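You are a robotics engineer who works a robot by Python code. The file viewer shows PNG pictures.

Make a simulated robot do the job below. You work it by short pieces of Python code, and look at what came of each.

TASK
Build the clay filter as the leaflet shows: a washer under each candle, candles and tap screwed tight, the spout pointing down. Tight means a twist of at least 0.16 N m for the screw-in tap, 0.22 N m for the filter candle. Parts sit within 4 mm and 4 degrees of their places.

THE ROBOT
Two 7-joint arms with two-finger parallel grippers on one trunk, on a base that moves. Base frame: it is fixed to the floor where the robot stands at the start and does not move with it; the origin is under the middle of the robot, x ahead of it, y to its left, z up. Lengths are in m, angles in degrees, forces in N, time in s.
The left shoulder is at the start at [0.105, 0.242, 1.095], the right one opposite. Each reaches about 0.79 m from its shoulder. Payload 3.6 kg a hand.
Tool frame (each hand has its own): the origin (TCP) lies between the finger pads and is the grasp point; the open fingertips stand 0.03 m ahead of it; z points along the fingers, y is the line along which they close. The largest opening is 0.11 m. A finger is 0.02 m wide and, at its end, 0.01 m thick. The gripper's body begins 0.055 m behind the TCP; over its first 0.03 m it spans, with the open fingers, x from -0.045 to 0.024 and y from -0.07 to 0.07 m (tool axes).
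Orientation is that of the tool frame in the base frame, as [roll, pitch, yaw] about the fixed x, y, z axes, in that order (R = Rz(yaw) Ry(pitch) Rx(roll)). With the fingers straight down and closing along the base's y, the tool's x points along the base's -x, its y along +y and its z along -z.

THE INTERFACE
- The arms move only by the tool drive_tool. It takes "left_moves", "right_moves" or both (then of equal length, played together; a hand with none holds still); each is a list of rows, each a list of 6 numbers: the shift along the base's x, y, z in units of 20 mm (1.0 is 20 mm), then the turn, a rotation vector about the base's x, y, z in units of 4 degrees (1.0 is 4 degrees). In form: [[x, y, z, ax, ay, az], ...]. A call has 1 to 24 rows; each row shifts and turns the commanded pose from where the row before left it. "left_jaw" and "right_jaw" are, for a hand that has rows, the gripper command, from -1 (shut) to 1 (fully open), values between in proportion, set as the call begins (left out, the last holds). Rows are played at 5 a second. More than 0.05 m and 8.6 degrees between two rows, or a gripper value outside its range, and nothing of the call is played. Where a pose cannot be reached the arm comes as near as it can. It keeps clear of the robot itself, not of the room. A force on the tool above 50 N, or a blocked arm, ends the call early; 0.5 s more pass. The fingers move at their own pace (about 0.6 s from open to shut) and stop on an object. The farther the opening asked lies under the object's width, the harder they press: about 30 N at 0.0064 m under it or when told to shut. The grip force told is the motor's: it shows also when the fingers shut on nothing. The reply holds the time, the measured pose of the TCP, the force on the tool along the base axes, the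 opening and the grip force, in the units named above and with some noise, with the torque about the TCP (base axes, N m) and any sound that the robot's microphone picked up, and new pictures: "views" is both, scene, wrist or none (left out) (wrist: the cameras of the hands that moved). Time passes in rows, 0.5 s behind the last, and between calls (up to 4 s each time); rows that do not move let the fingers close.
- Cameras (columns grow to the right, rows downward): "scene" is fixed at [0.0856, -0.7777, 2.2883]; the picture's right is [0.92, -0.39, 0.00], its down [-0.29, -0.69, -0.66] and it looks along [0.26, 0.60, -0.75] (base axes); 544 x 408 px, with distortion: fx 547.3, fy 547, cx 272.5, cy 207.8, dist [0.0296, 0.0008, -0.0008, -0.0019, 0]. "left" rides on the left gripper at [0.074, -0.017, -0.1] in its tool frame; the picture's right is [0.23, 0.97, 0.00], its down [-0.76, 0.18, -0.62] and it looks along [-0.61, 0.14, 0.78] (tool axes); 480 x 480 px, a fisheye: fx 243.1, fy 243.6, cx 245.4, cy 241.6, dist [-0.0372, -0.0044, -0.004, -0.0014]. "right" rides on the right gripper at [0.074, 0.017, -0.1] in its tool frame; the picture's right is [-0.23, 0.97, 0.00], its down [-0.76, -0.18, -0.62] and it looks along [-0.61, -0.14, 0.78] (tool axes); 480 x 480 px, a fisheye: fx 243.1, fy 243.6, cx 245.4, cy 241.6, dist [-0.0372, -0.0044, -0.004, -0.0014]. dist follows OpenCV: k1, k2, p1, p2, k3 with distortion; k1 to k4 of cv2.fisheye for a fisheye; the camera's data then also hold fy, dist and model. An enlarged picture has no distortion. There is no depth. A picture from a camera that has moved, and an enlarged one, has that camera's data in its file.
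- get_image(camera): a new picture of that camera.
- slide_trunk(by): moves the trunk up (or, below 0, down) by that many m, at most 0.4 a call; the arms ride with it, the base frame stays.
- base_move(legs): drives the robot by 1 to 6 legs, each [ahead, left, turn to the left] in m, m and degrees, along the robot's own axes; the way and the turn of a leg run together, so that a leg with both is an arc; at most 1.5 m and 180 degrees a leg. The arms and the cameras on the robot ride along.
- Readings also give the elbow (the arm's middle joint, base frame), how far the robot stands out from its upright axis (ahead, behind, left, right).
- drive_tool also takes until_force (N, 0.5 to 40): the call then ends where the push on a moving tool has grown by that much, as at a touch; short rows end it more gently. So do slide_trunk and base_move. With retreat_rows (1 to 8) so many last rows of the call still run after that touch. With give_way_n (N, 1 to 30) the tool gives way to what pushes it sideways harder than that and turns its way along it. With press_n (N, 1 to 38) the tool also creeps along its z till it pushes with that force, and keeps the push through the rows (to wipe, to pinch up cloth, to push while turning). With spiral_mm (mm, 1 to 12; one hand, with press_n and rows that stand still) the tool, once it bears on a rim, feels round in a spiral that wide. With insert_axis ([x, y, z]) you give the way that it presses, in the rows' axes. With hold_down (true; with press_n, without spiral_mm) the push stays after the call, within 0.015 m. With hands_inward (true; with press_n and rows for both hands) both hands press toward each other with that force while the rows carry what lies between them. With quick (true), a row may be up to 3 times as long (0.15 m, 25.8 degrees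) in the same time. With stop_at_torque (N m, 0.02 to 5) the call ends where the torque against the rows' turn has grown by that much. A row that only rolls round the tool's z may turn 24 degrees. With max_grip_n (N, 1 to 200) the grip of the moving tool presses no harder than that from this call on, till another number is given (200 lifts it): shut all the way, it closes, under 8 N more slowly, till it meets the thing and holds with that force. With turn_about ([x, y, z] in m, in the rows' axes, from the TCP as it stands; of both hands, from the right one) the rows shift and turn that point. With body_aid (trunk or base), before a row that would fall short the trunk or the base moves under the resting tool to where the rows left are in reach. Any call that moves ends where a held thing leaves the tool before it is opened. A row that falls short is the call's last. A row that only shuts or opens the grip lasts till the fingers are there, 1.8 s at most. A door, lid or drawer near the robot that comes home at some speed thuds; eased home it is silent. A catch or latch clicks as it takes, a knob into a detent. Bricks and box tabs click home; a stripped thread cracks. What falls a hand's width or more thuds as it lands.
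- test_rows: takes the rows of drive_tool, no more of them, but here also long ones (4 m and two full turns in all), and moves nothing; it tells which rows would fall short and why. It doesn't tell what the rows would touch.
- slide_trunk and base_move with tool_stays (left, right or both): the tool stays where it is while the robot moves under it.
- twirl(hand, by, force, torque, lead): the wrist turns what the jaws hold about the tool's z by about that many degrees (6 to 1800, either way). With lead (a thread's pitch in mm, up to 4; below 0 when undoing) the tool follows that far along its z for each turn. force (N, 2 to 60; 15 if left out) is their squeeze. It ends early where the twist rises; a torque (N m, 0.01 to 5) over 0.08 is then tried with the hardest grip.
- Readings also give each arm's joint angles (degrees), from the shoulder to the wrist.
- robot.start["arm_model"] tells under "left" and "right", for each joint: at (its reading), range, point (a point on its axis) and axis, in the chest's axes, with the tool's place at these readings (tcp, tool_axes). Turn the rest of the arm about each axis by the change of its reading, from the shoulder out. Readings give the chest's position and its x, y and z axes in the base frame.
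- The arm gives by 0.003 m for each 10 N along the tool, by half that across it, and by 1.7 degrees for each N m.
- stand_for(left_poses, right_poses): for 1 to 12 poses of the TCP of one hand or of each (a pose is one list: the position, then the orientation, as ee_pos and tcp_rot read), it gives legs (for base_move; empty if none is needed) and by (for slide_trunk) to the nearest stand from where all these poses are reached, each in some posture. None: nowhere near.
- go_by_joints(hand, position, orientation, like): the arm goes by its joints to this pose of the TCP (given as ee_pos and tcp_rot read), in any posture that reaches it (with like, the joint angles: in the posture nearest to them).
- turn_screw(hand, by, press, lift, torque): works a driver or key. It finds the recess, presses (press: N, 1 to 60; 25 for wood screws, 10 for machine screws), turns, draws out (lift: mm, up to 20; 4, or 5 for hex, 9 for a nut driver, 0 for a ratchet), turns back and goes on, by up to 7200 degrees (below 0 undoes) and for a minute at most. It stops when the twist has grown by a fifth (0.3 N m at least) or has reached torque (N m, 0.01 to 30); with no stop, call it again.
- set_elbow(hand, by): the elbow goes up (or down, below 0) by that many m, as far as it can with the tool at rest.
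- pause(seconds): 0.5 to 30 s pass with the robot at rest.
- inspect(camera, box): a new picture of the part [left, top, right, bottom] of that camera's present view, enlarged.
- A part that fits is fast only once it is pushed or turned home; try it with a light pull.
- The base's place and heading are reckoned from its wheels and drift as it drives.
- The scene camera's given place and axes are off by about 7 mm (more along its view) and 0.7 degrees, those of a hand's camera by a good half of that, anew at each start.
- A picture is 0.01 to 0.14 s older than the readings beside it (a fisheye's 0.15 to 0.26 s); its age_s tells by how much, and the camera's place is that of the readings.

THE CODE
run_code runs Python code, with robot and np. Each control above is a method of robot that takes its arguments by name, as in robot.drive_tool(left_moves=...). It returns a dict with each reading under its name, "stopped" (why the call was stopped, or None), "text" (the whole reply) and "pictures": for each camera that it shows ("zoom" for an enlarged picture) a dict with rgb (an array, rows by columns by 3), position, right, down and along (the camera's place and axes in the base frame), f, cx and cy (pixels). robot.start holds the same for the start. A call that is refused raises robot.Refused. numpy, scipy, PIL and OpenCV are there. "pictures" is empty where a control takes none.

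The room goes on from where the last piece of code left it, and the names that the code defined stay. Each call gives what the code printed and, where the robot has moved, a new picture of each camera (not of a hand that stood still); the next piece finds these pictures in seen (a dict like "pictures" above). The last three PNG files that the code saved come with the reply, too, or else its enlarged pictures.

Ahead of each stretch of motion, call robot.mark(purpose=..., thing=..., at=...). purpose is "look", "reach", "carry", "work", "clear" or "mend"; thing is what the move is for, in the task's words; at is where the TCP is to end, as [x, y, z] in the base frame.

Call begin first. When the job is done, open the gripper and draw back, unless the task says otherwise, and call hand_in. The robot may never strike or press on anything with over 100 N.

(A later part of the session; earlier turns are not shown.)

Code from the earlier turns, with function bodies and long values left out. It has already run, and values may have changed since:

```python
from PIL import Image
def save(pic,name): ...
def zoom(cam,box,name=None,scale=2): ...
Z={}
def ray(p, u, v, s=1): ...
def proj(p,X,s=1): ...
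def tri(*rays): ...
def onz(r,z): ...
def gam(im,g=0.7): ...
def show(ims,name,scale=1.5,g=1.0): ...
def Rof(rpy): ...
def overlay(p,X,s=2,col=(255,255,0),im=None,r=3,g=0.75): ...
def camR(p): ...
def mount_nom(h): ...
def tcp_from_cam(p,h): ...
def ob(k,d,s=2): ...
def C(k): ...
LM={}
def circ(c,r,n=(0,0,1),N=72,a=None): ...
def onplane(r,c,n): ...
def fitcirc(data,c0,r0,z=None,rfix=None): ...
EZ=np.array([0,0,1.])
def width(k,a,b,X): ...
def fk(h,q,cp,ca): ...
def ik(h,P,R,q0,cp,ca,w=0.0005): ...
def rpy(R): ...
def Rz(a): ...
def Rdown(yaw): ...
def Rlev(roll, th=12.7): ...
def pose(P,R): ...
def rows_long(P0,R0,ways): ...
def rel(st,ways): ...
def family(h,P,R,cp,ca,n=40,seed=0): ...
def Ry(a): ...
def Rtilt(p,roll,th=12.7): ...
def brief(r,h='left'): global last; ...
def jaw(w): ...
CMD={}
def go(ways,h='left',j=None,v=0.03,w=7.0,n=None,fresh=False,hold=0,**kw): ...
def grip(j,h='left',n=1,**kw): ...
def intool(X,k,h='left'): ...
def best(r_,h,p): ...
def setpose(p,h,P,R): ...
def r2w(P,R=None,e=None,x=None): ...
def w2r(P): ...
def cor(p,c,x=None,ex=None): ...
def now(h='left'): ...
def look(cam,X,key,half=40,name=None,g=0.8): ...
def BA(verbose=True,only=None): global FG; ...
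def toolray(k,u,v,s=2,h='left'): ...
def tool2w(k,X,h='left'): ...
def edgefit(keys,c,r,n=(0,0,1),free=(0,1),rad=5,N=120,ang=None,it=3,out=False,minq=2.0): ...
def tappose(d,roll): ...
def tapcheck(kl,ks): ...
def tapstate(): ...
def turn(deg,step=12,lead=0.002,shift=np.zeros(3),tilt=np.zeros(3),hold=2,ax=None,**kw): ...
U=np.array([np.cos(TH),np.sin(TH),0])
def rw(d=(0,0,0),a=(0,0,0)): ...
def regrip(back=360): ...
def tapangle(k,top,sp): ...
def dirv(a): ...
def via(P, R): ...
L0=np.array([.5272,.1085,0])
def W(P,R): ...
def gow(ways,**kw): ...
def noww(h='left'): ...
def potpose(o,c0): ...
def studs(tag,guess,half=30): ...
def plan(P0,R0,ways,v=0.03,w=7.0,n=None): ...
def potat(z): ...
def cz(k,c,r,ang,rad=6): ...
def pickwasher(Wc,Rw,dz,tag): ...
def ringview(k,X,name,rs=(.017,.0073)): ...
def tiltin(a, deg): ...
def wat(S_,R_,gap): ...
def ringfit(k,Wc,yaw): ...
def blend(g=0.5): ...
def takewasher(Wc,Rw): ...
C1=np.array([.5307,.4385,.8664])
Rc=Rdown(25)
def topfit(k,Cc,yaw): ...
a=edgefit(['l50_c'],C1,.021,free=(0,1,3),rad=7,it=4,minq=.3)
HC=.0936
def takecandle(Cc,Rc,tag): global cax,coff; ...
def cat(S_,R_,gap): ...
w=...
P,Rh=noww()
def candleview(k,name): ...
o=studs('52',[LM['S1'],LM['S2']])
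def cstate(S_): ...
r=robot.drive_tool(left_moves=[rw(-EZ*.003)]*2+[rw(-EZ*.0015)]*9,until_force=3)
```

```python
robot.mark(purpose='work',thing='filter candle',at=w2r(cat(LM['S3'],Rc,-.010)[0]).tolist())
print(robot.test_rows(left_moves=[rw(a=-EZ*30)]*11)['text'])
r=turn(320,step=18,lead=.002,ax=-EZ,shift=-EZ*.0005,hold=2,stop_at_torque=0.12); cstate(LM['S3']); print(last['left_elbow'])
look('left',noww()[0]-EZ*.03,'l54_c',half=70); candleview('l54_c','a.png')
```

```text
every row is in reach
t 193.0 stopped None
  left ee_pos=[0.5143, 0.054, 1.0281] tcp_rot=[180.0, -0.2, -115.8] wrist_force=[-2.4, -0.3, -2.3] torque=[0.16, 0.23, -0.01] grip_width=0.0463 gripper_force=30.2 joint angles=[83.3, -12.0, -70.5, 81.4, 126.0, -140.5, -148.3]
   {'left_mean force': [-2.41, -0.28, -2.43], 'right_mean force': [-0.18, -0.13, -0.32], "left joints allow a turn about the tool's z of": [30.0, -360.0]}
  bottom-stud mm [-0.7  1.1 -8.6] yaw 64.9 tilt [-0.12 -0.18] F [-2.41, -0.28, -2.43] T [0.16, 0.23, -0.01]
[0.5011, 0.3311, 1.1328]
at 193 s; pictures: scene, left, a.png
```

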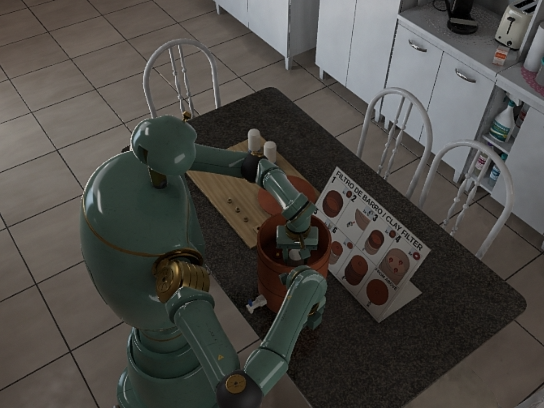

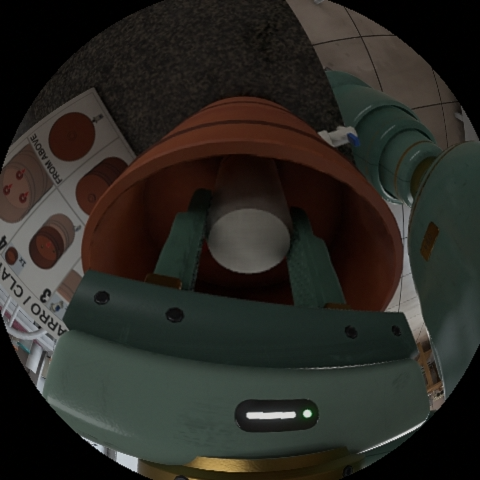

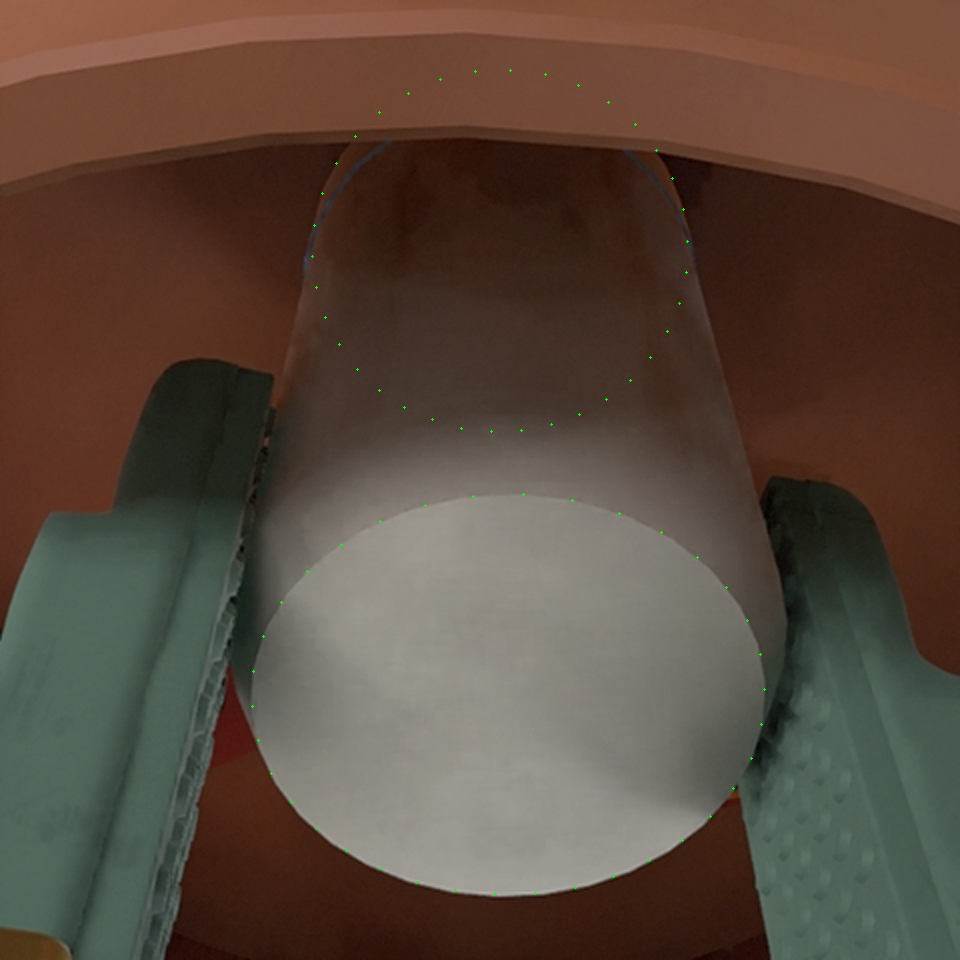

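```python
r=robot.twirl(hand='left',by=900,force=20,torque=0.36,lead=2); brief(r); cstate(LM['S3']); print(r['text'])
look('left',noww()[0]-EZ*.03,'l55_c',half=70); candleview('l55_c','a.png')
```

```text
t 256.3 stopped the grip shut on nothing
  left ee_pos=[0.512, 0.0125, 1.0213] tcp_rot=[-179.9, -1.2, 22.4] wrist_force=[0.1, 1.2, -0.7] torque=[0.01, 0.04, -0.01] grip_width=0.0001 gripper_force=17.4 joint angles=[102.5, -18.1, -92.3, 69.7, 128.7, -107.5, -30.4]
   {'left_mean force': [1.55, 0.34, -0.21], 'right_mean force': [-0.01, 0.02, -0.09], 'fingers rolled': 312.0, 'strokes': 5}
  bottom-stud mm [ -2.  -41.7 -15.4] yaw -157.0 tilt [1.04 0.53] F [1.55, 0.34, -0.21] T [0.01, 0.04, -0.01]
t: 256.3
left_ee_pos: [0.512, 0.0125, 1.0213]
left_tcp_rot: [-179.9, -1.2, 22.4]
left_wrist_force: [0.1, 1.2, -0.7]
left_mean force: [1.55, 0.34, -0.21]
left_torque: [0.01, 0.04, -0.01]
left_grip_width: 0.0001
left_gripper_force: 17.4
left_joint angles: [102.5, -18.1, -92.3, 69.7, 128.7, -107.5, -30.4]
left_elbow: [0.4931, 0.2961, 1.218]
right_ee_pos: [0.4296, -0.166, 1.041]
right_tcp_rot: [-179.7, -0.1, 112.8]
right_wrist_force: [0.5, 0.8, 0.2]
right_mean force: [-0.01, 0.02, -0.09]
right_torque: [0.0, 0.0, 0.01]
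right_grip_width: 0.1102
right_gripper_force: 0.0
right_joint angles: [143.8, 83.4, -130.4, 133.6, -118.5, 110.5, -105.4]
right_elbow: [0.2007, -0.3419, 1.2259]
trunk travel left (down, up): [-0.312, 0.451]
robot x, y, heading: [0.1313, 0.2165, -5.4]
stands out: [0.481, 0.312, 0.309, 0.618]
chest position: [0.1791, 0.2103, 1.1987]
chest axes: [[0.9862, -0.092, -0.1374], [0.0929, 0.9957, 0.0002], [0.1368, -0.013, 0.9905]]
fingers rolled: 312.0
strokes: 5
stopped: the grip shut on nothing
at 256 s; pictures: scene, left, a.png
```

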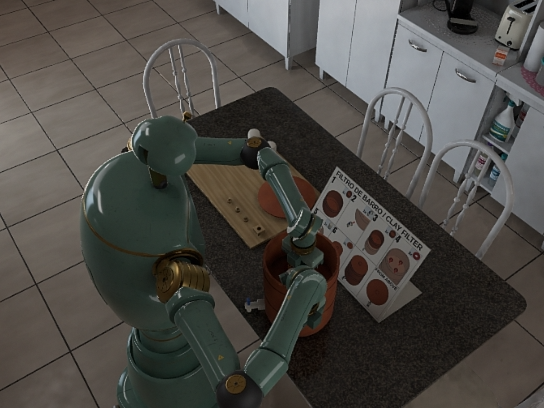

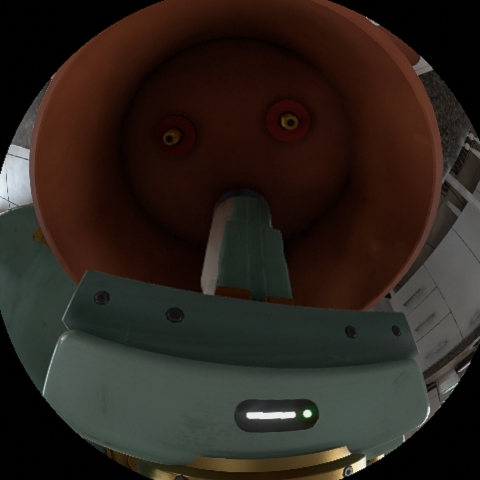

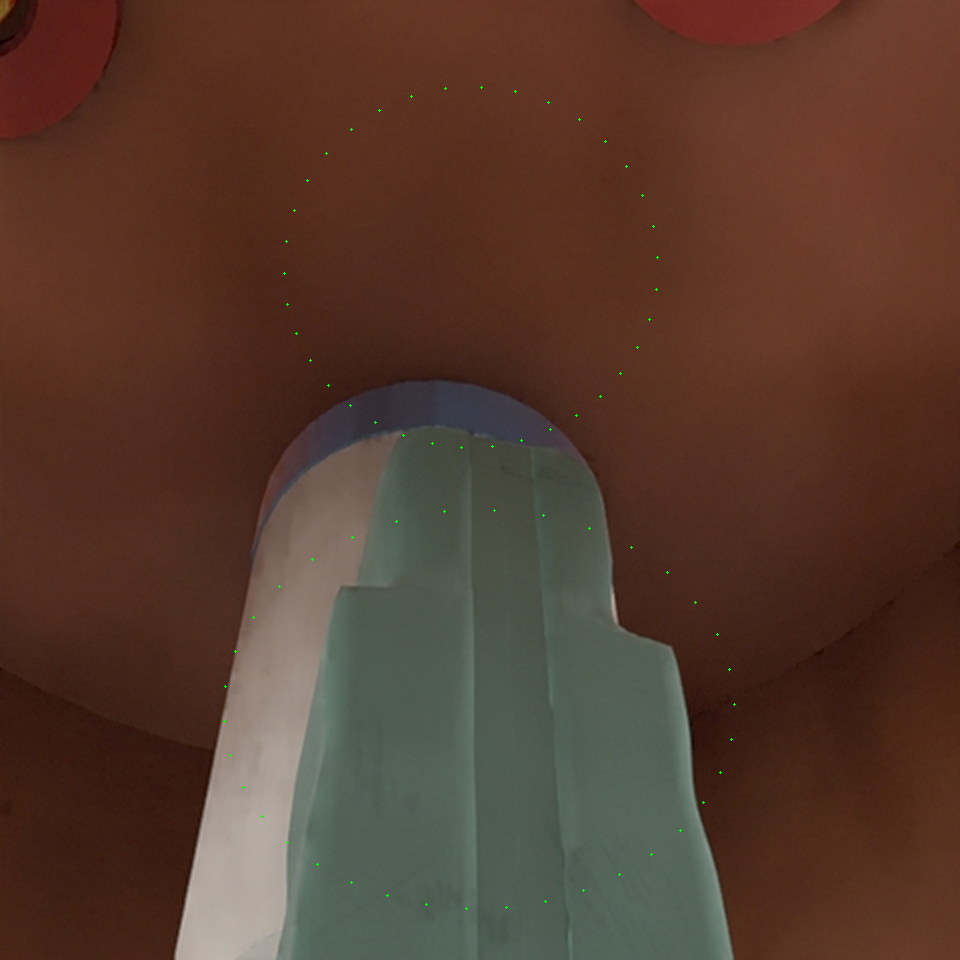

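```python
p=robot.get_image(camera='left')['pictures']['left']; pc=cor(p,'l')
g=[onz(ray(pc,290,122),.9447),onz(ray(pc,170,138),.9447)]
o=studs('55',g)
N1,N2=[onz(ray(C(o[i][0]),*o[i][1]),.9447) for i in range(2)]
def potfrom(N1,N2):
    d=N2-N1; ang=np.degrees(np.arctan2(d[1],d[0]))-150; cen=(N1-dirv(ang)*.052+N2-dirv(ang+120)*.052)/2
    print('side',np.linalg.norm(d),'ang',ang,'centre',cen,'moved',cen[:2]-[.529,.108]); return cen,ang
cen,ang=potfrom(N1,N2); N3=cen+dirv(ang+240)*.052; print(N3,noww()[0])
look('scene',[.52,.05,.9],'s55',half=60,name='a.png',g=.6)
Z['r55']=zoom('right',[230,0,430,160]); show(robot.get_image(camera='right')['pictures']['right']['rgb'],'b.png',2,.7)
look('scene',[.39,.06,.8],'s55t',half=26,name='c.png',g=.6)
```

```text
l55_s0 [224.5319 281.7775] 1816 [212.2892 294.0875]
l55_s1 [261.4664 274.9128] 1192 [263.6433 286.4907]
side 0.09013554540973046 ang -17.723507018834454 centre [0.5182 0.0356 0.9447] moved [-0.0108 -0.0724]
[0.4797 0.0006 0.9447] [0.5104 0.0163 1.0211]
at 256 s; pictures: a.png, b.png, c.png
```

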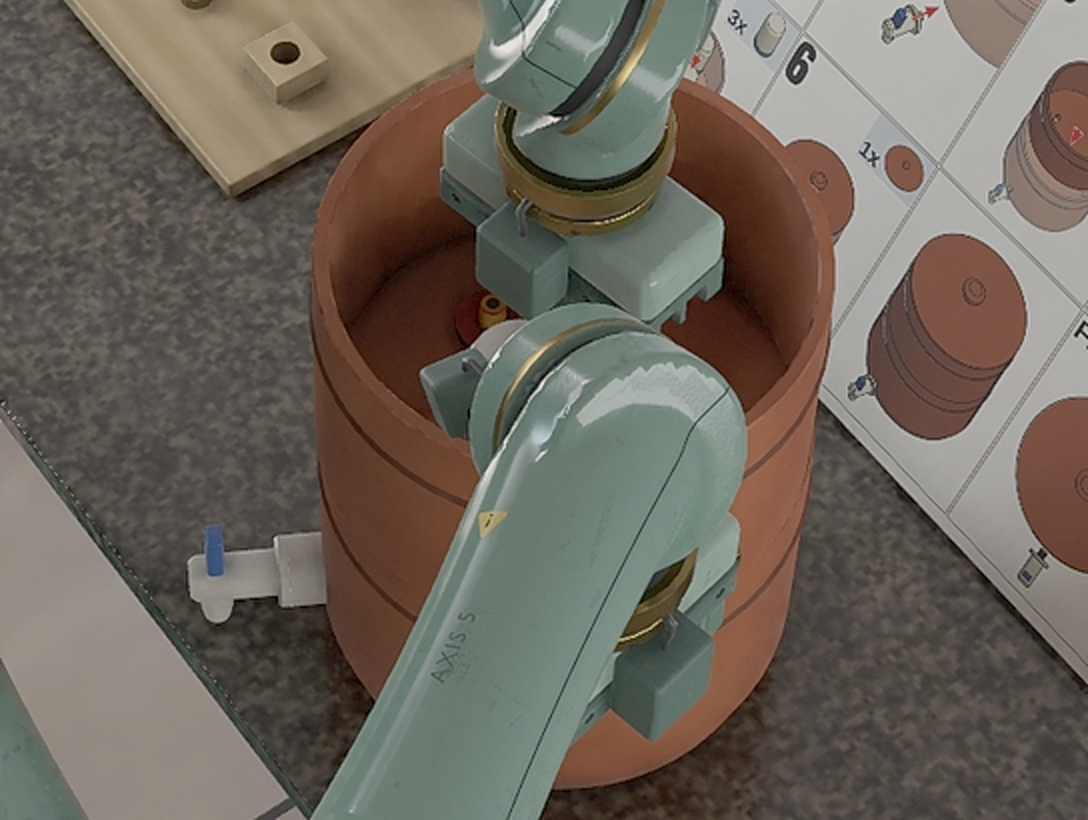

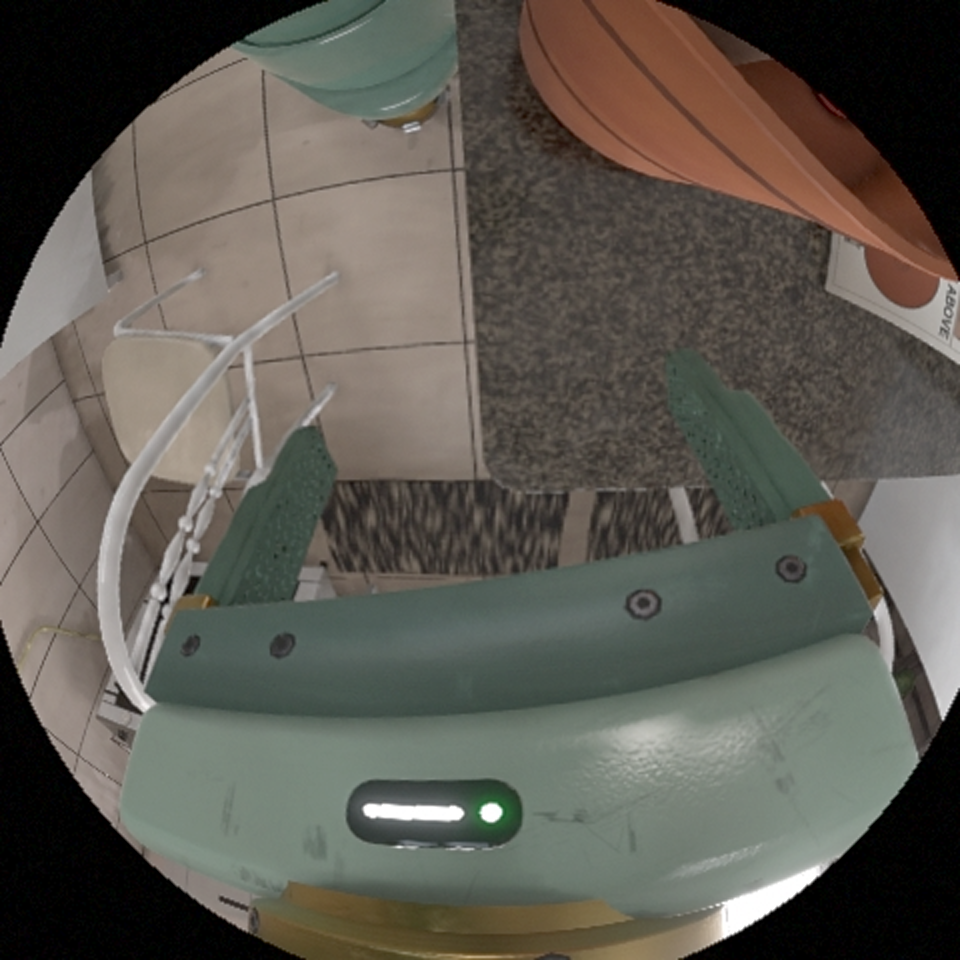

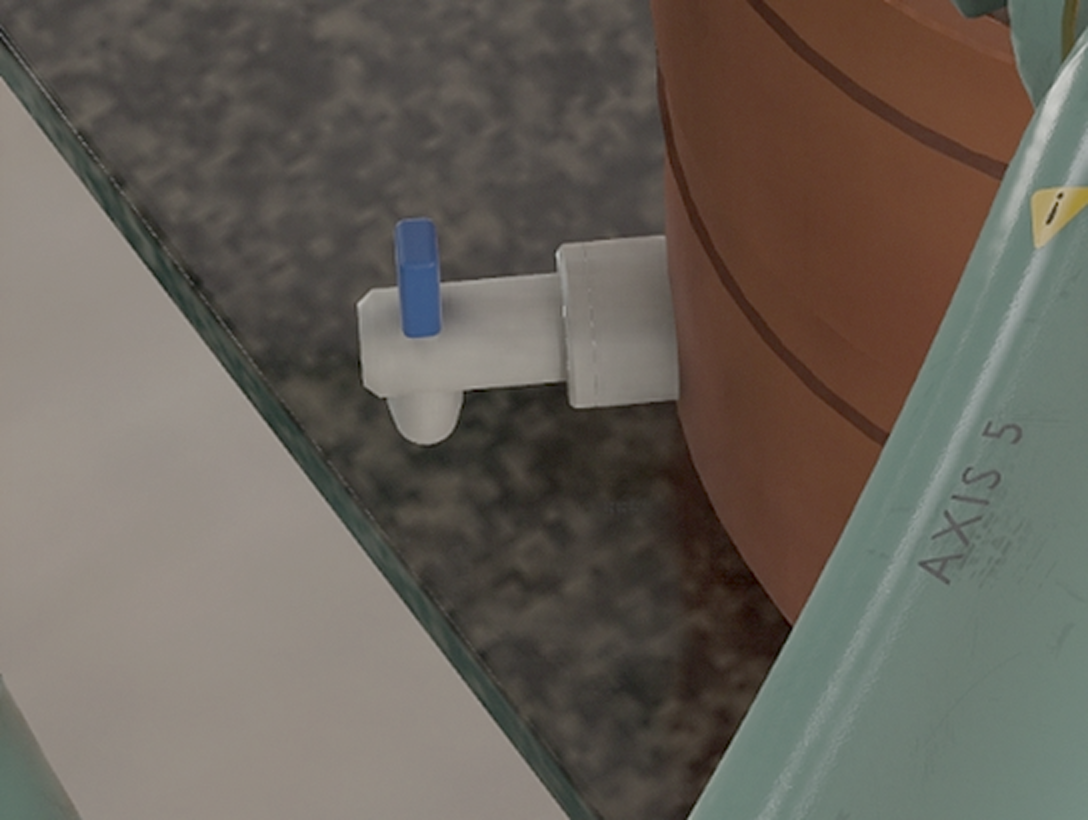

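```python
P,Rh=noww()
Pg=np.r_[cen[:2],0]+dirv(45)*.1033+EZ*1.005; Rg=Rdown(-225)
robot.mark(purpose='mend',thing='clay filter',at=w2r(Pg).tolist())
away=(P-N3); away[2]=0; away/=np.linalg.norm(away)
r=gow([(P+away*.005+EZ*.004,Rh),(P+away*.012+EZ*.055,Rdown(-160))],v=0.012,fresh=True,max_grip_n=200)
r=gow([(Pg+EZ*.095-dirv(45)*.02,Rdown(-215)),(Pg+EZ*.078,Rg)],j=jaw(.034),hold=2)
o=studs('56',[N1,N2])
if all(o): potfrom(*[onz(ray(C(o[i][0]),*o[i][1]),.9447) for i in range(2)])
look('left',N3+EZ*.083,'l56_c',half=45)
a=edgefit(['l56_c'],N3+EZ*.083,.021,free=(0,1,2),rad=7,it=4,minq=.3)
Image.fromarray(overlay(C('l56_c'),circ(a[:3],a[3],N=36),r=1,g=.8,col=(0,255,0))).save('a.png')
```

```text
t 258.4 stopped None
  left ee_pos=[0.5217, 0.017, 1.0745] tcp_rot=[179.7, -0.2, 19.3] wrist_force=[0.3, -0.7, -0.3] torque=[-0.01, 0.01, 0.01] grip_width=0.0001 gripper_force=16.8 joint angles=[107.8, -17.0, -87.9, 67.6, 136.0, -113.2, -33.3]
   {"left joints allow a turn about the tool's z of": [170.0, -230.0]}
  err mm: read [-0.7  0.2 -1.6] cam [-2.9 -1.   0.4] deg [-0.24 -0.31 -0.05]
t 261.1 stopped None
  left ee_pos=[0.5948, 0.1037, 1.0817] tcp_rot=[179.7, -0.2, -45.4] wrist_force=[0.0, 0.1, -0.3] torque=[0.03, 0.0, -0.01] grip_width=0.034 gripper_force=0.0 joint angles=[96.1, -3.5, -72.6, 73.8, 133.3, -134.4, -94.1]
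   {'left_mean force': [0.11, 0.05, 0.05], 'right_mean force': [0.29, 0.02, 0.15], "left joints allow a turn about the tool's z of": [90.0, -310.0]}
  err mm: read [ 1.3  0.9 -1.3] cam [-0.6  0.8 -0.5] deg [-0.37  0.05  0.21]
l56_s0 [210.7622 281.565 ] 761 [214.9154 286.2475]
l56_s1 [229.9242 257.2464] 686 [233.4685 262.9333]
side 0.08982396905670914 ang -17.63761013113148 centre [0.5194 0.0358 0.9447] moved [-0.0096 -0.0722]
fit [0.4809 0.0007 1.0289 0.021 ] n 118 med 0.0
at 261 s; pictures: scene, left, a.png
```

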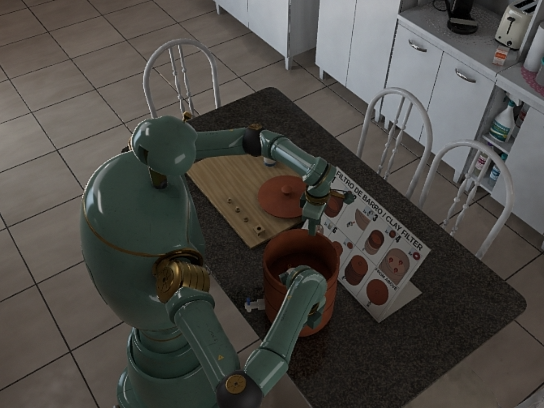

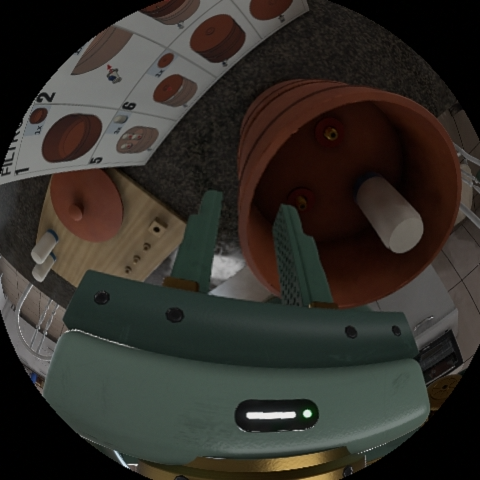

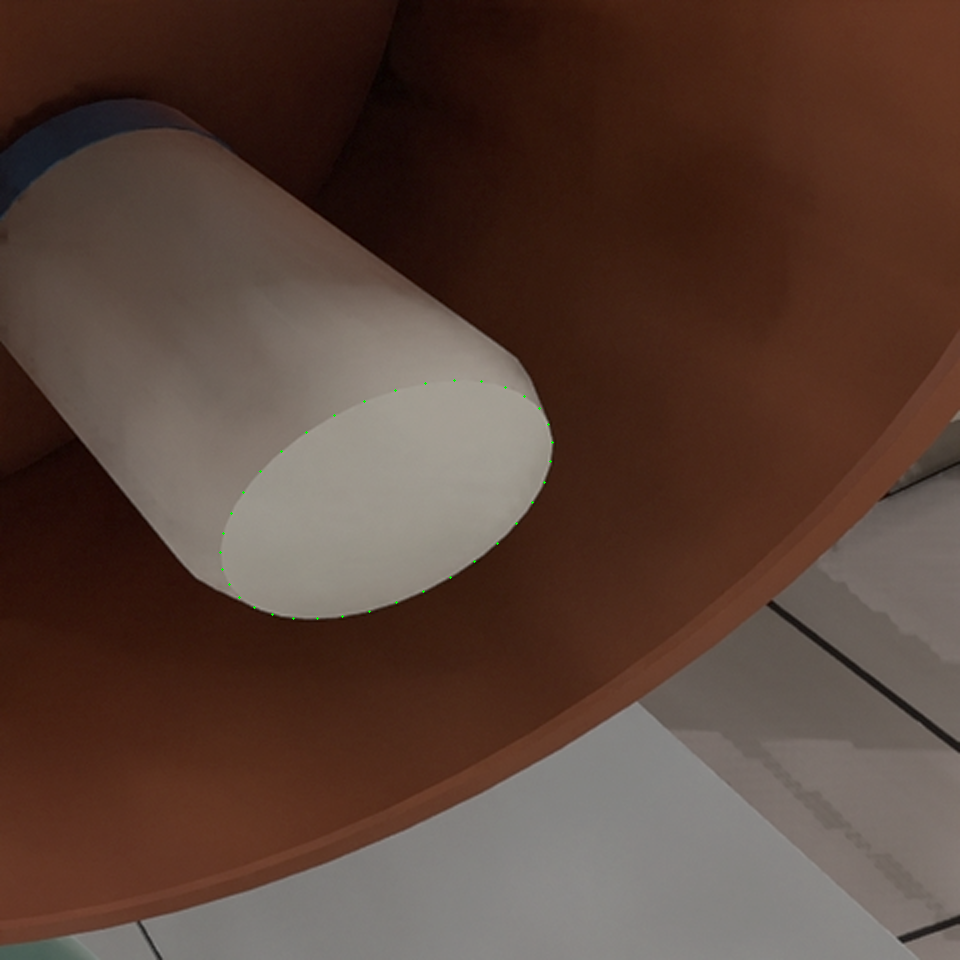

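```python
c0=np.array([.519,.0357,0]); c1_=np.array([.5285,.108,0]); dth=30.2
Pg=c0+dirv(45)*.1033+EZ*1.005
r=gow([(Pg,Rg)],v=0.018)
r=grip(-1,n=2)
Q=Rz(dth); pole=np.r_[np.linalg.solve((np.eye(3)-Q)[:2,:2],(c1_-Q@c0)[:2]),0]; print(pole)
def arc(a): return (pole+Rz(a)@(Pg-pole),Rz(a)@Rg)
r=gow([arc(5),arc(10)],v=0.003,w=1.4,until_force=30)
def potnow(tag,a):
    g=[pole+Rz(a)@(N-pole) for N in(N1,N2)]
    o=studs(tag,g)
    if all(o): return potfrom(*[onz(ray(C(o[i][0]),*o[i][1]),.9447) for i in range(2)])
potnow('57',10)
look('scene',[.52,.05,.9],'s57',half=60,name='a.png',g=.6)
```

```text
t 262.8 stopped None
  left ee_pos=[0.5951, 0.1037, 1.0041] tcp_rot=[179.7, -0.2, -45.3] wrist_force=[-0.1, 0.0, -0.2] torque=[-0.01, 0.01, 0.02] grip_width=0.034 gripper_force=0.0 joint angles=[85.2, -2.9, -73.2, 75.9, 119.8, -129.4, -98.5]
   {"left joints allow a turn about the tool's z of": [90.0, -310.0]}
  err mm: read [ 0.8  0.7 -0.9] cam [-2.1  0.5 -0.6] deg [-0.31  0.15  0.28]
t 264.0 stopped None
  left ee_pos=[0.5951, 0.1042, 1.0046] tcp_rot=[-180.0, -0.2, -45.3] wrist_force=[1.8, 1.6, 1.4] torque=[0.15, -0.03, 0.02] grip_width=0.0056 gripper_force=30.1 joint angles=[85.4, -2.9, -73.4, 76.0, 119.9, -129.5, -98.2]
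   {'left_mean force': [0.75, 0.4, 0.11], 'right_mean force': [0.14, -0.19, -0.1], "left joints allow a turn about the tool's z of": [90.0, -310.0]}
[0.3898 0.0895 0.    ]
t 267.3 stopped None
  left ee_pos=[0.5872, 0.1331, 1.0039] tcp_rot=[179.9, 0.0, -34.4] wrist_force=[1.8, -9.2, 0.1] torque=[-0.08, -0.36, 0.64] grip_width=0.0066 gripper_force=30.2 joint angles=[86.9, 3.8, -76.2, 84.6, 122.6, -127.0, -85.8]
   {"left joints allow a turn about the tool's z of": [100.0, -310.0]}
  err mm: read [-1.1 -4.8 -1.1] cam [-2.2 -4.3 -0.2] deg [-0.01  0.1   1.27]
l57_s1 [307.6622 216.2991] 1110 [231.1747 245.2985]
at 267 s; pictures: scene, left, a.png
```

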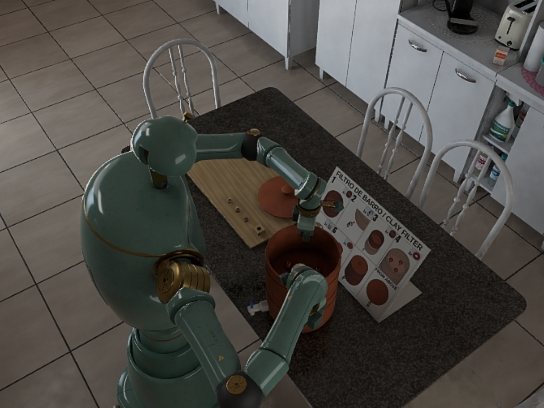

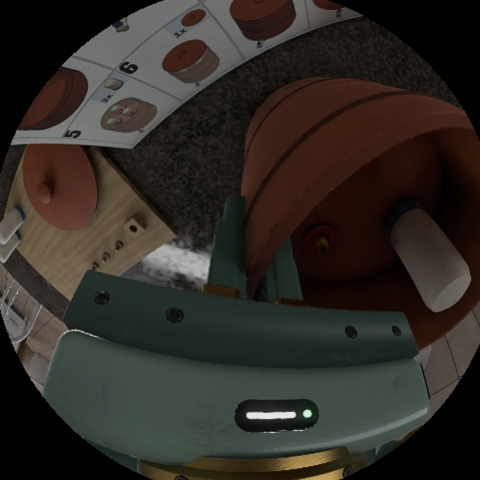

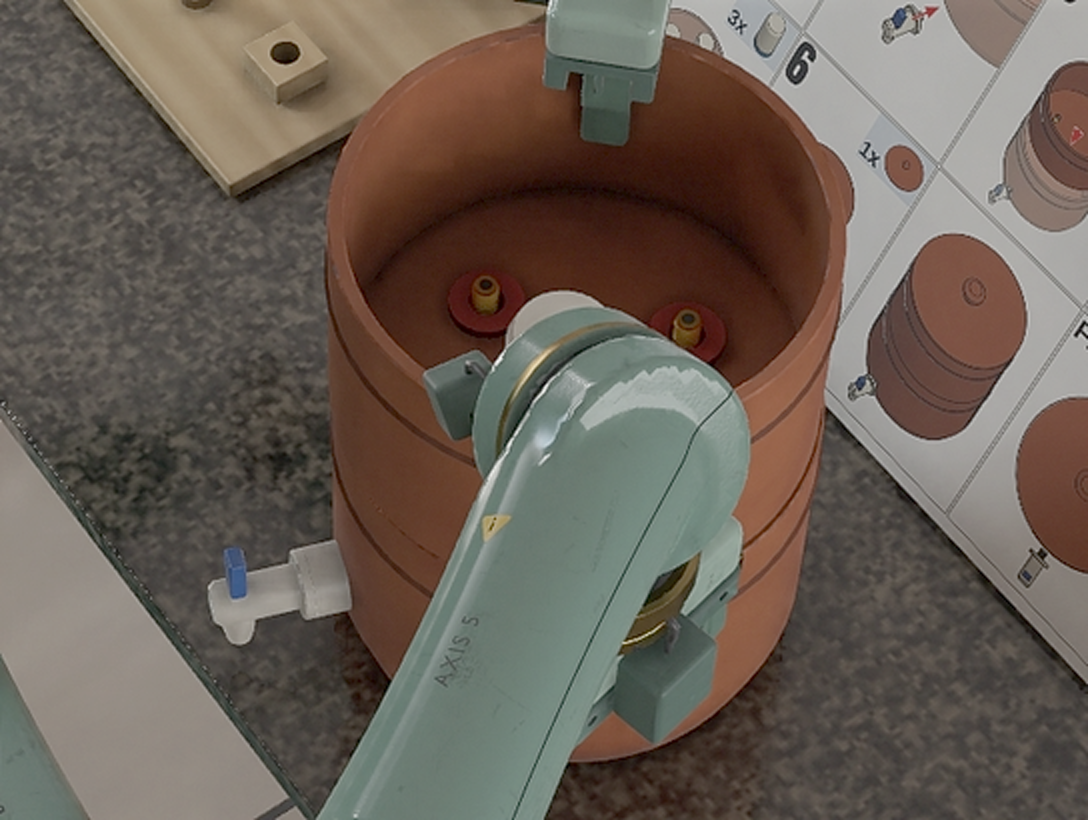

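```python
cen,ang=potfrom(onz(ray(C('s57'),689,318,2),.9447),onz(ray(C('s57'),487,285,2),.9447))
h=onz(ray(C('s57'),233,556,2),.8107+.034); print('handle',h,np.degrees(np.arctan2(*(cen-h)[1::-1])),np.linalg.norm((cen-h)[:2]))
h0=onz(ray(C('s21_tap'),396,408,2),.8107+.034); print('handle0',h0,np.degrees(np.arctan2(*(L0-h0)[1::-1])),np.linalg.norm((L0-h0)[:2]))
c0=np.r_[cen[:2],0]; dth=12.6-ang
Q=Rz(dth); pole=np.r_[np.linalg.solve((np.eye(3)-Q)[:2,:2],(c1_+[0,.002,0]-Q@c0)[:2]),0]; print(pole,dth)
P,Rh=noww(); Pg=np.r_[P[:2],P[2]]; Rg=Rh
r=gow([arc(dth*f) for f in(.25,.5,.75,1)],v=0.0045,w=1.6,until_force=25,fresh=True,hold=1)
look('scene',L0+EZ*.9,'s58',half=60,name='a.png',g=.6)
look('right',L0+EZ*.9+[-.03,-.1,0],'r58',half=50,name='b.png')
```

```text
side 0.08980386929901411 ang -3.7440664412963827 centre [0.5312 0.0499 0.9447] moved [ 0.0022 -0.0581]
handle [0.375  0.0686 0.8447] -6.832533023782375 0.15728122026482355
handle0 [0.3739 0.0751 0.8447] 12.296981596401343 0.1569442944878565
[0.3204 0.0705 0.    ] 16.344066441296384
t 271.5 stopped None
  left ee_pos=[0.5607, 0.2032, 1.0042] tcp_rot=[179.2, -0.9, -17.6] wrist_force=[8.4, -14.2, 0.3] torque=[-0.26, -0.39, 0.86] grip_width=0.012 gripper_force=29.7 joint angles=[87.9, 18.5, -78.8, 104.5, 124.5, -122.7, -65.6]
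   {"left joints allow a turn about the tool's z of": [130.0, -300.0]}
  err mm: read [ 3.1 -2.2 -0.5] cam [ 1.8 -2.7  0.4] deg [-0.98 -0.62  0.43]
at 272 s; pictures: scene, left, a.png, b.png
```

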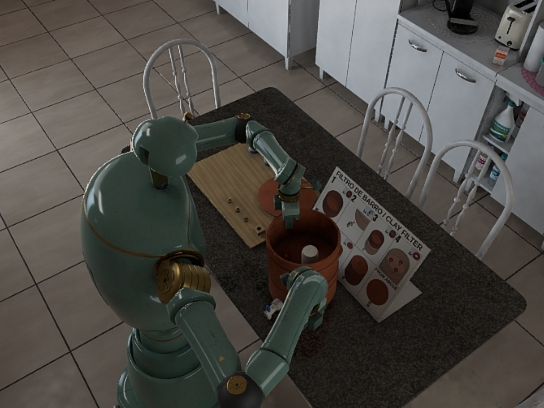

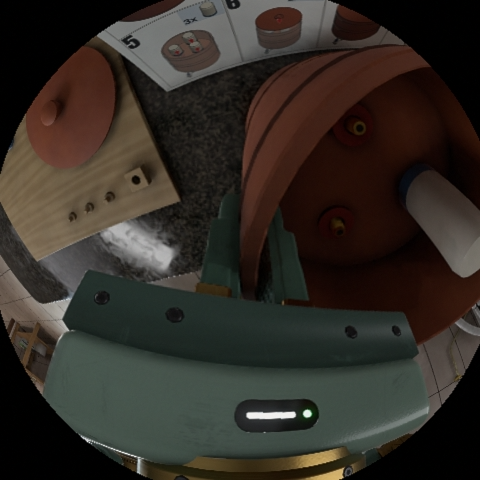

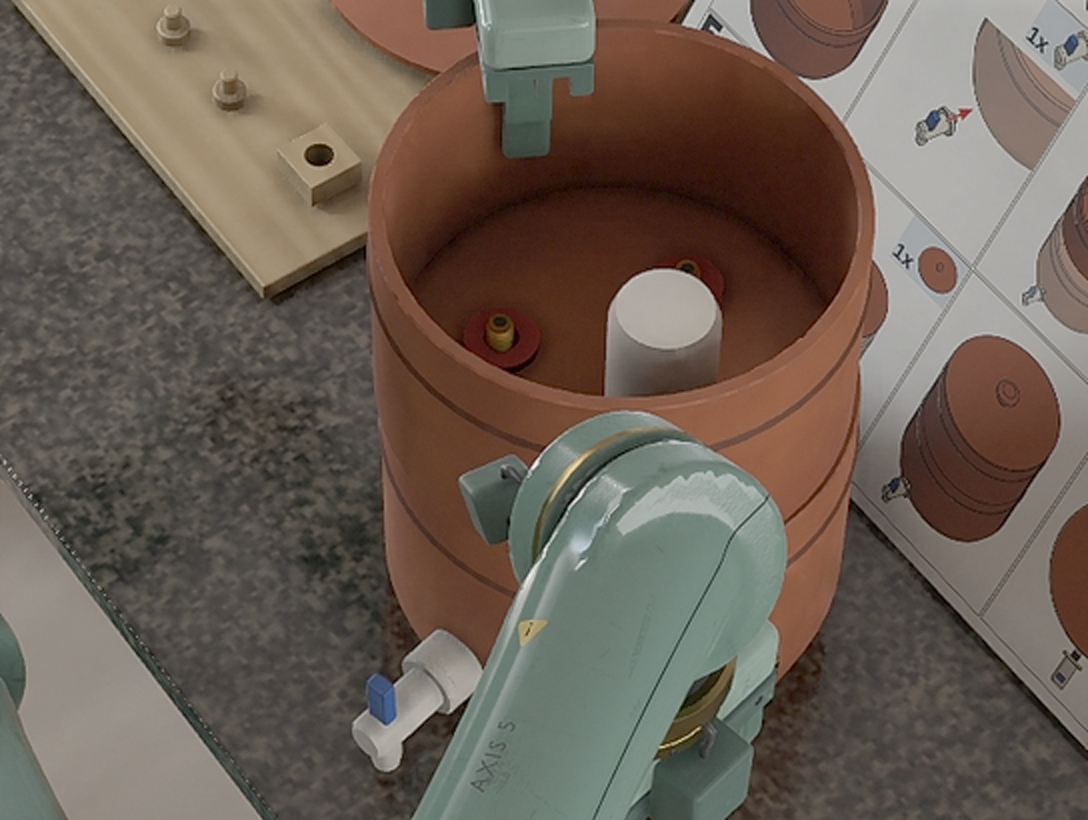

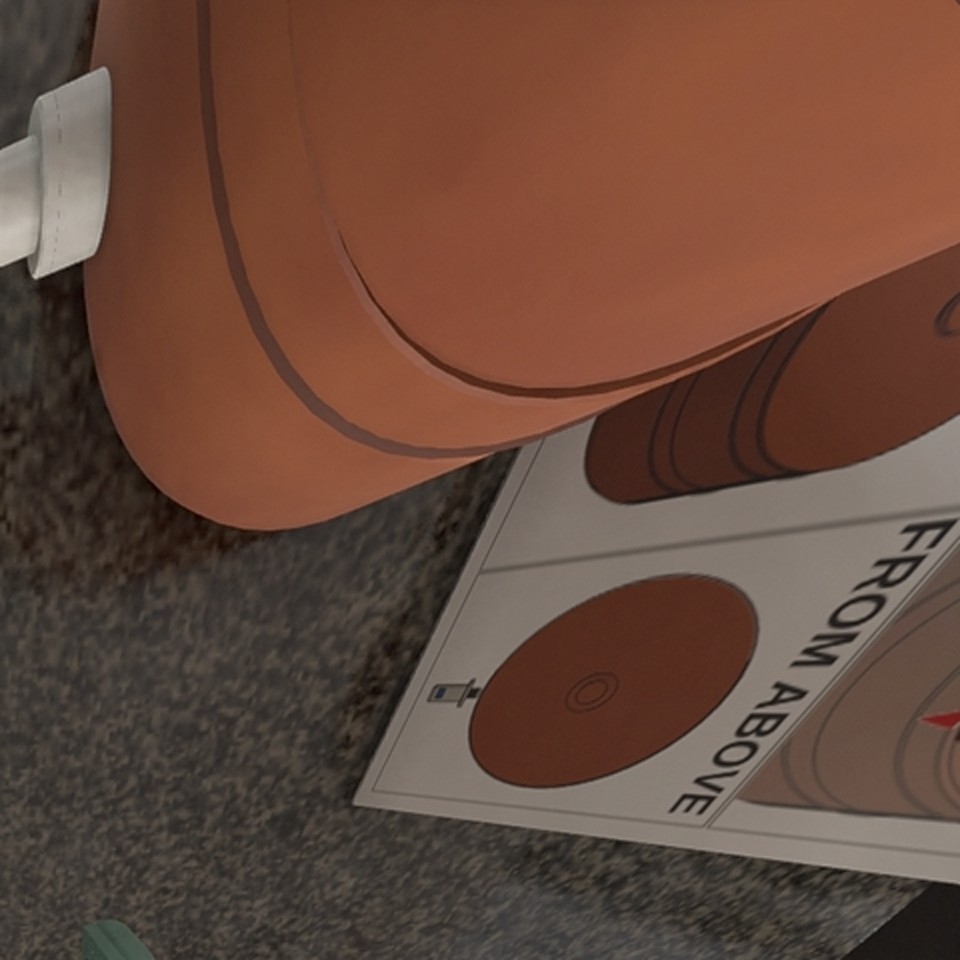

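```python
Cg=np.array([.55,.10,.95])
look('scene',Cg-EZ*.03-U*.03,'s59',half=62,name='a.png')
p=robot.get_image(camera='left')['pictures']['left']; show(p['rgb'],'b.png',2,.8)
p=robot.get_image(camera='right')['pictures']['right']; show(p['rgb'],'c.png',2,.8)
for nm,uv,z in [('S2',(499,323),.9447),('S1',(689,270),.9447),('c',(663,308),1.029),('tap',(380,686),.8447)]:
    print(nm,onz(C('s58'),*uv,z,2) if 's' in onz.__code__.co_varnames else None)
```

```text
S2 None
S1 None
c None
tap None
at 272 s; pictures: a.png, b.png, c.png
```

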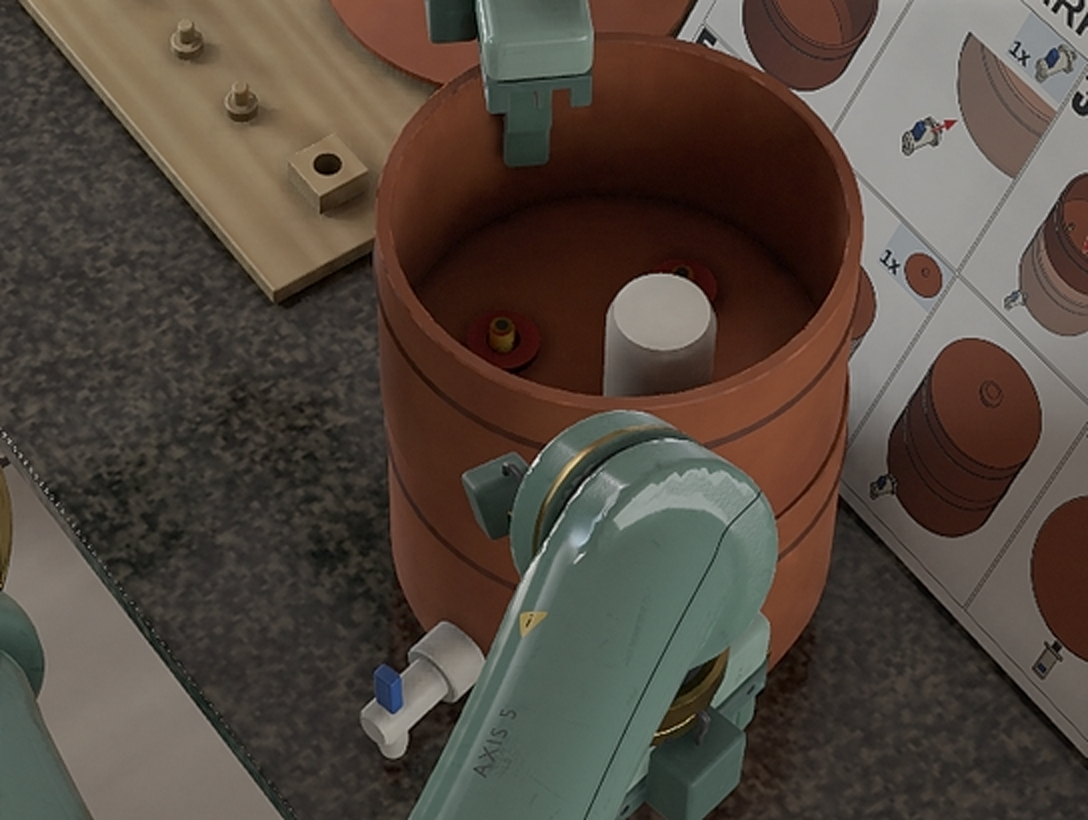

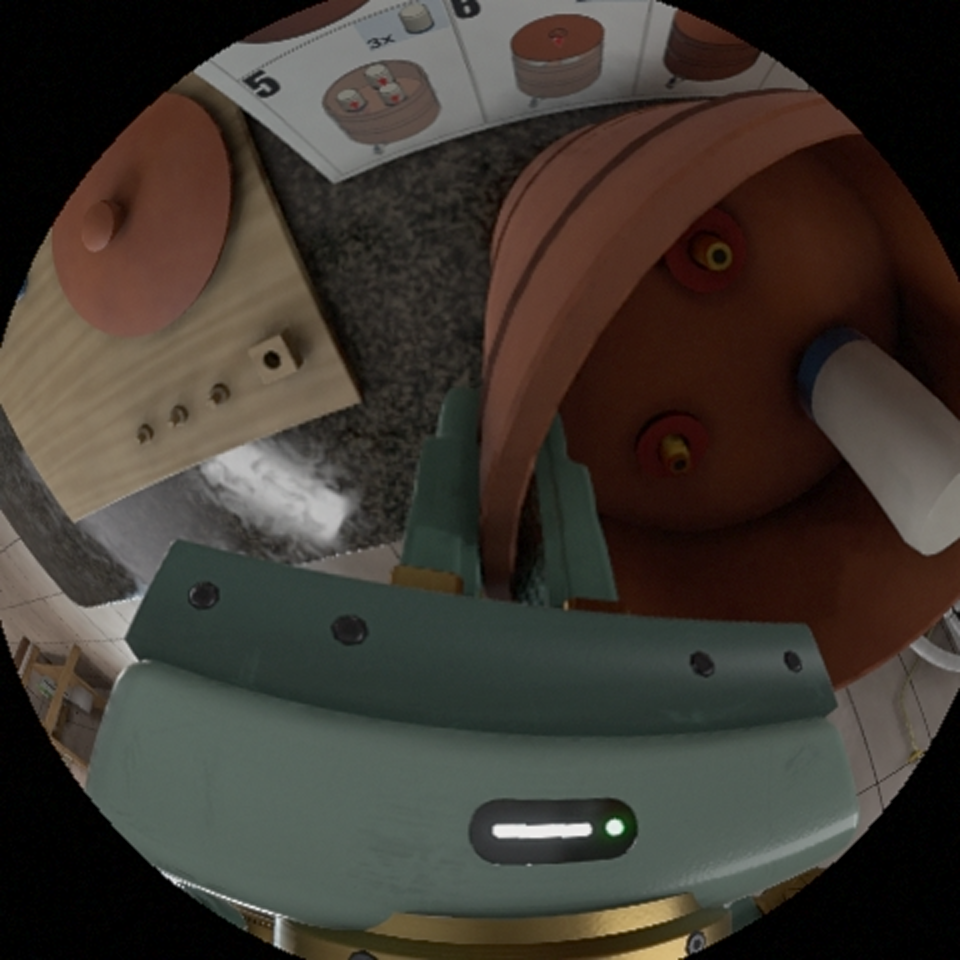

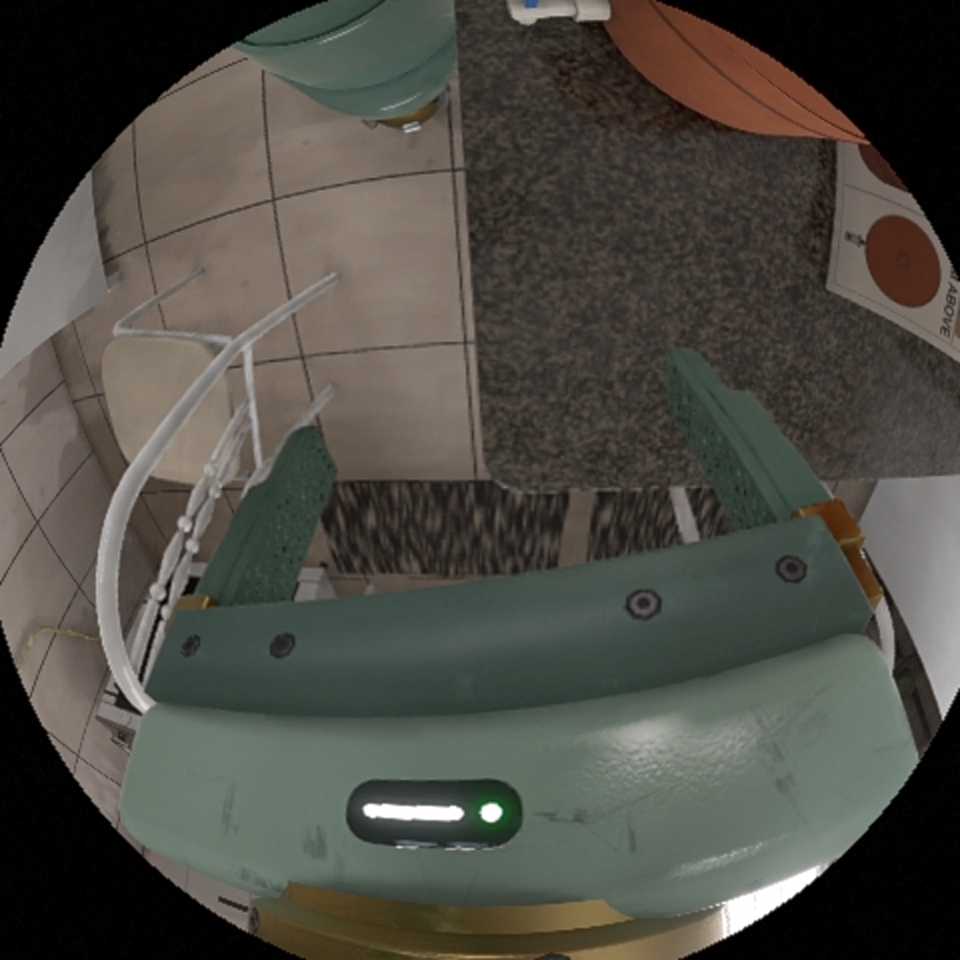

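```python
Q={}
for nm,uv,z in [('S2',(501,326),.9447),('S1',(682,272),.9447),('c',(661,311),1.029),('tap',(387,672),.8447)]:
    Q[nm]=onz(ray(C('s59'),*uv,2),z); print(nm,Q[nm])
cen,ang=potfrom(Q['S1'],Q['S2'])
a=edgefit(['s59'],np.r_[cen[:2],1.039],.1,free=(0,1,3),rad=4,it=4,ang=[(150,330)])
Image.fromarray(overlay(C('s59'),circ(a[:3],a[3],N=72),r=1,g=.8,col=(0,255,0))).save('a.png')
d=cen-Q['tap']; print('tap az',np.degrees(np.arctan2(d[1],d[0])),np.linalg.norm(d[:2]))
o=studs(59,[Q['S1'],Q['S2']],half=35)
N=[onz(ray(C(k),*uv),.9447) for k,uv in o]; print(N); cen,ang=potfrom(*N)
d=cen-Q['tap']; print('tap az',np.degrees(np.arctan2(d[1],d[0])),np.linalg.norm(d[:2]))
P,Rh=noww(); print(P, np.degrees(np.arctan2(*(P-cen)[[1,0]])), np.linalg.norm((P-cen)[:2]), 'yaw',np.degrees(np.arctan2(-Rh[1,0],-Rh[0,0])))
look('right',L0+EZ*.9+[-.03,-.1,0],'r59',half=60,name='b.png')
show([Z['r55']['rgb'],Z['r58']['rgb']],'c.png',1.5,.8)
```

```text
S2 [0.5136 0.1323 0.9447]
S1 [0.6049 0.129  0.9447]
c [0.5545 0.0559 1.029 ]
tap [0.4176 0.0376 0.8447]
side 0.09132719635871792 ang 27.910790221941 centre [0.5583 0.1047 0.9447] moved [ 0.0293 -0.0033]
fit [0.5564 0.1071 1.039  0.1012] n 60 med 0.23
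tap az 25.470802172263717 0.15582488288018867
l59_s0 [208.9595 308.1151] 964 [191.5098 297.1212]
l59_s1 [224.269  260.8885] 762 [220.2785 257.2915]
[array([0.6031, 0.1258, 0.9447]), array([0.5129, 0.1316, 0.9447])]
side 0.09038058682465275 ang 26.31771514838897 centre [0.5563 0.1028 0.9447] moved [ 0.0273 -0.0052]
tap az 25.146019253520304 0.15323801208600102
[0.5564 0.2083 1.0044] 89.9337348812893 0.10555999195923603 yaw 163.0851759058919
at 272 s; pictures: a.png, b.png, c.png
```

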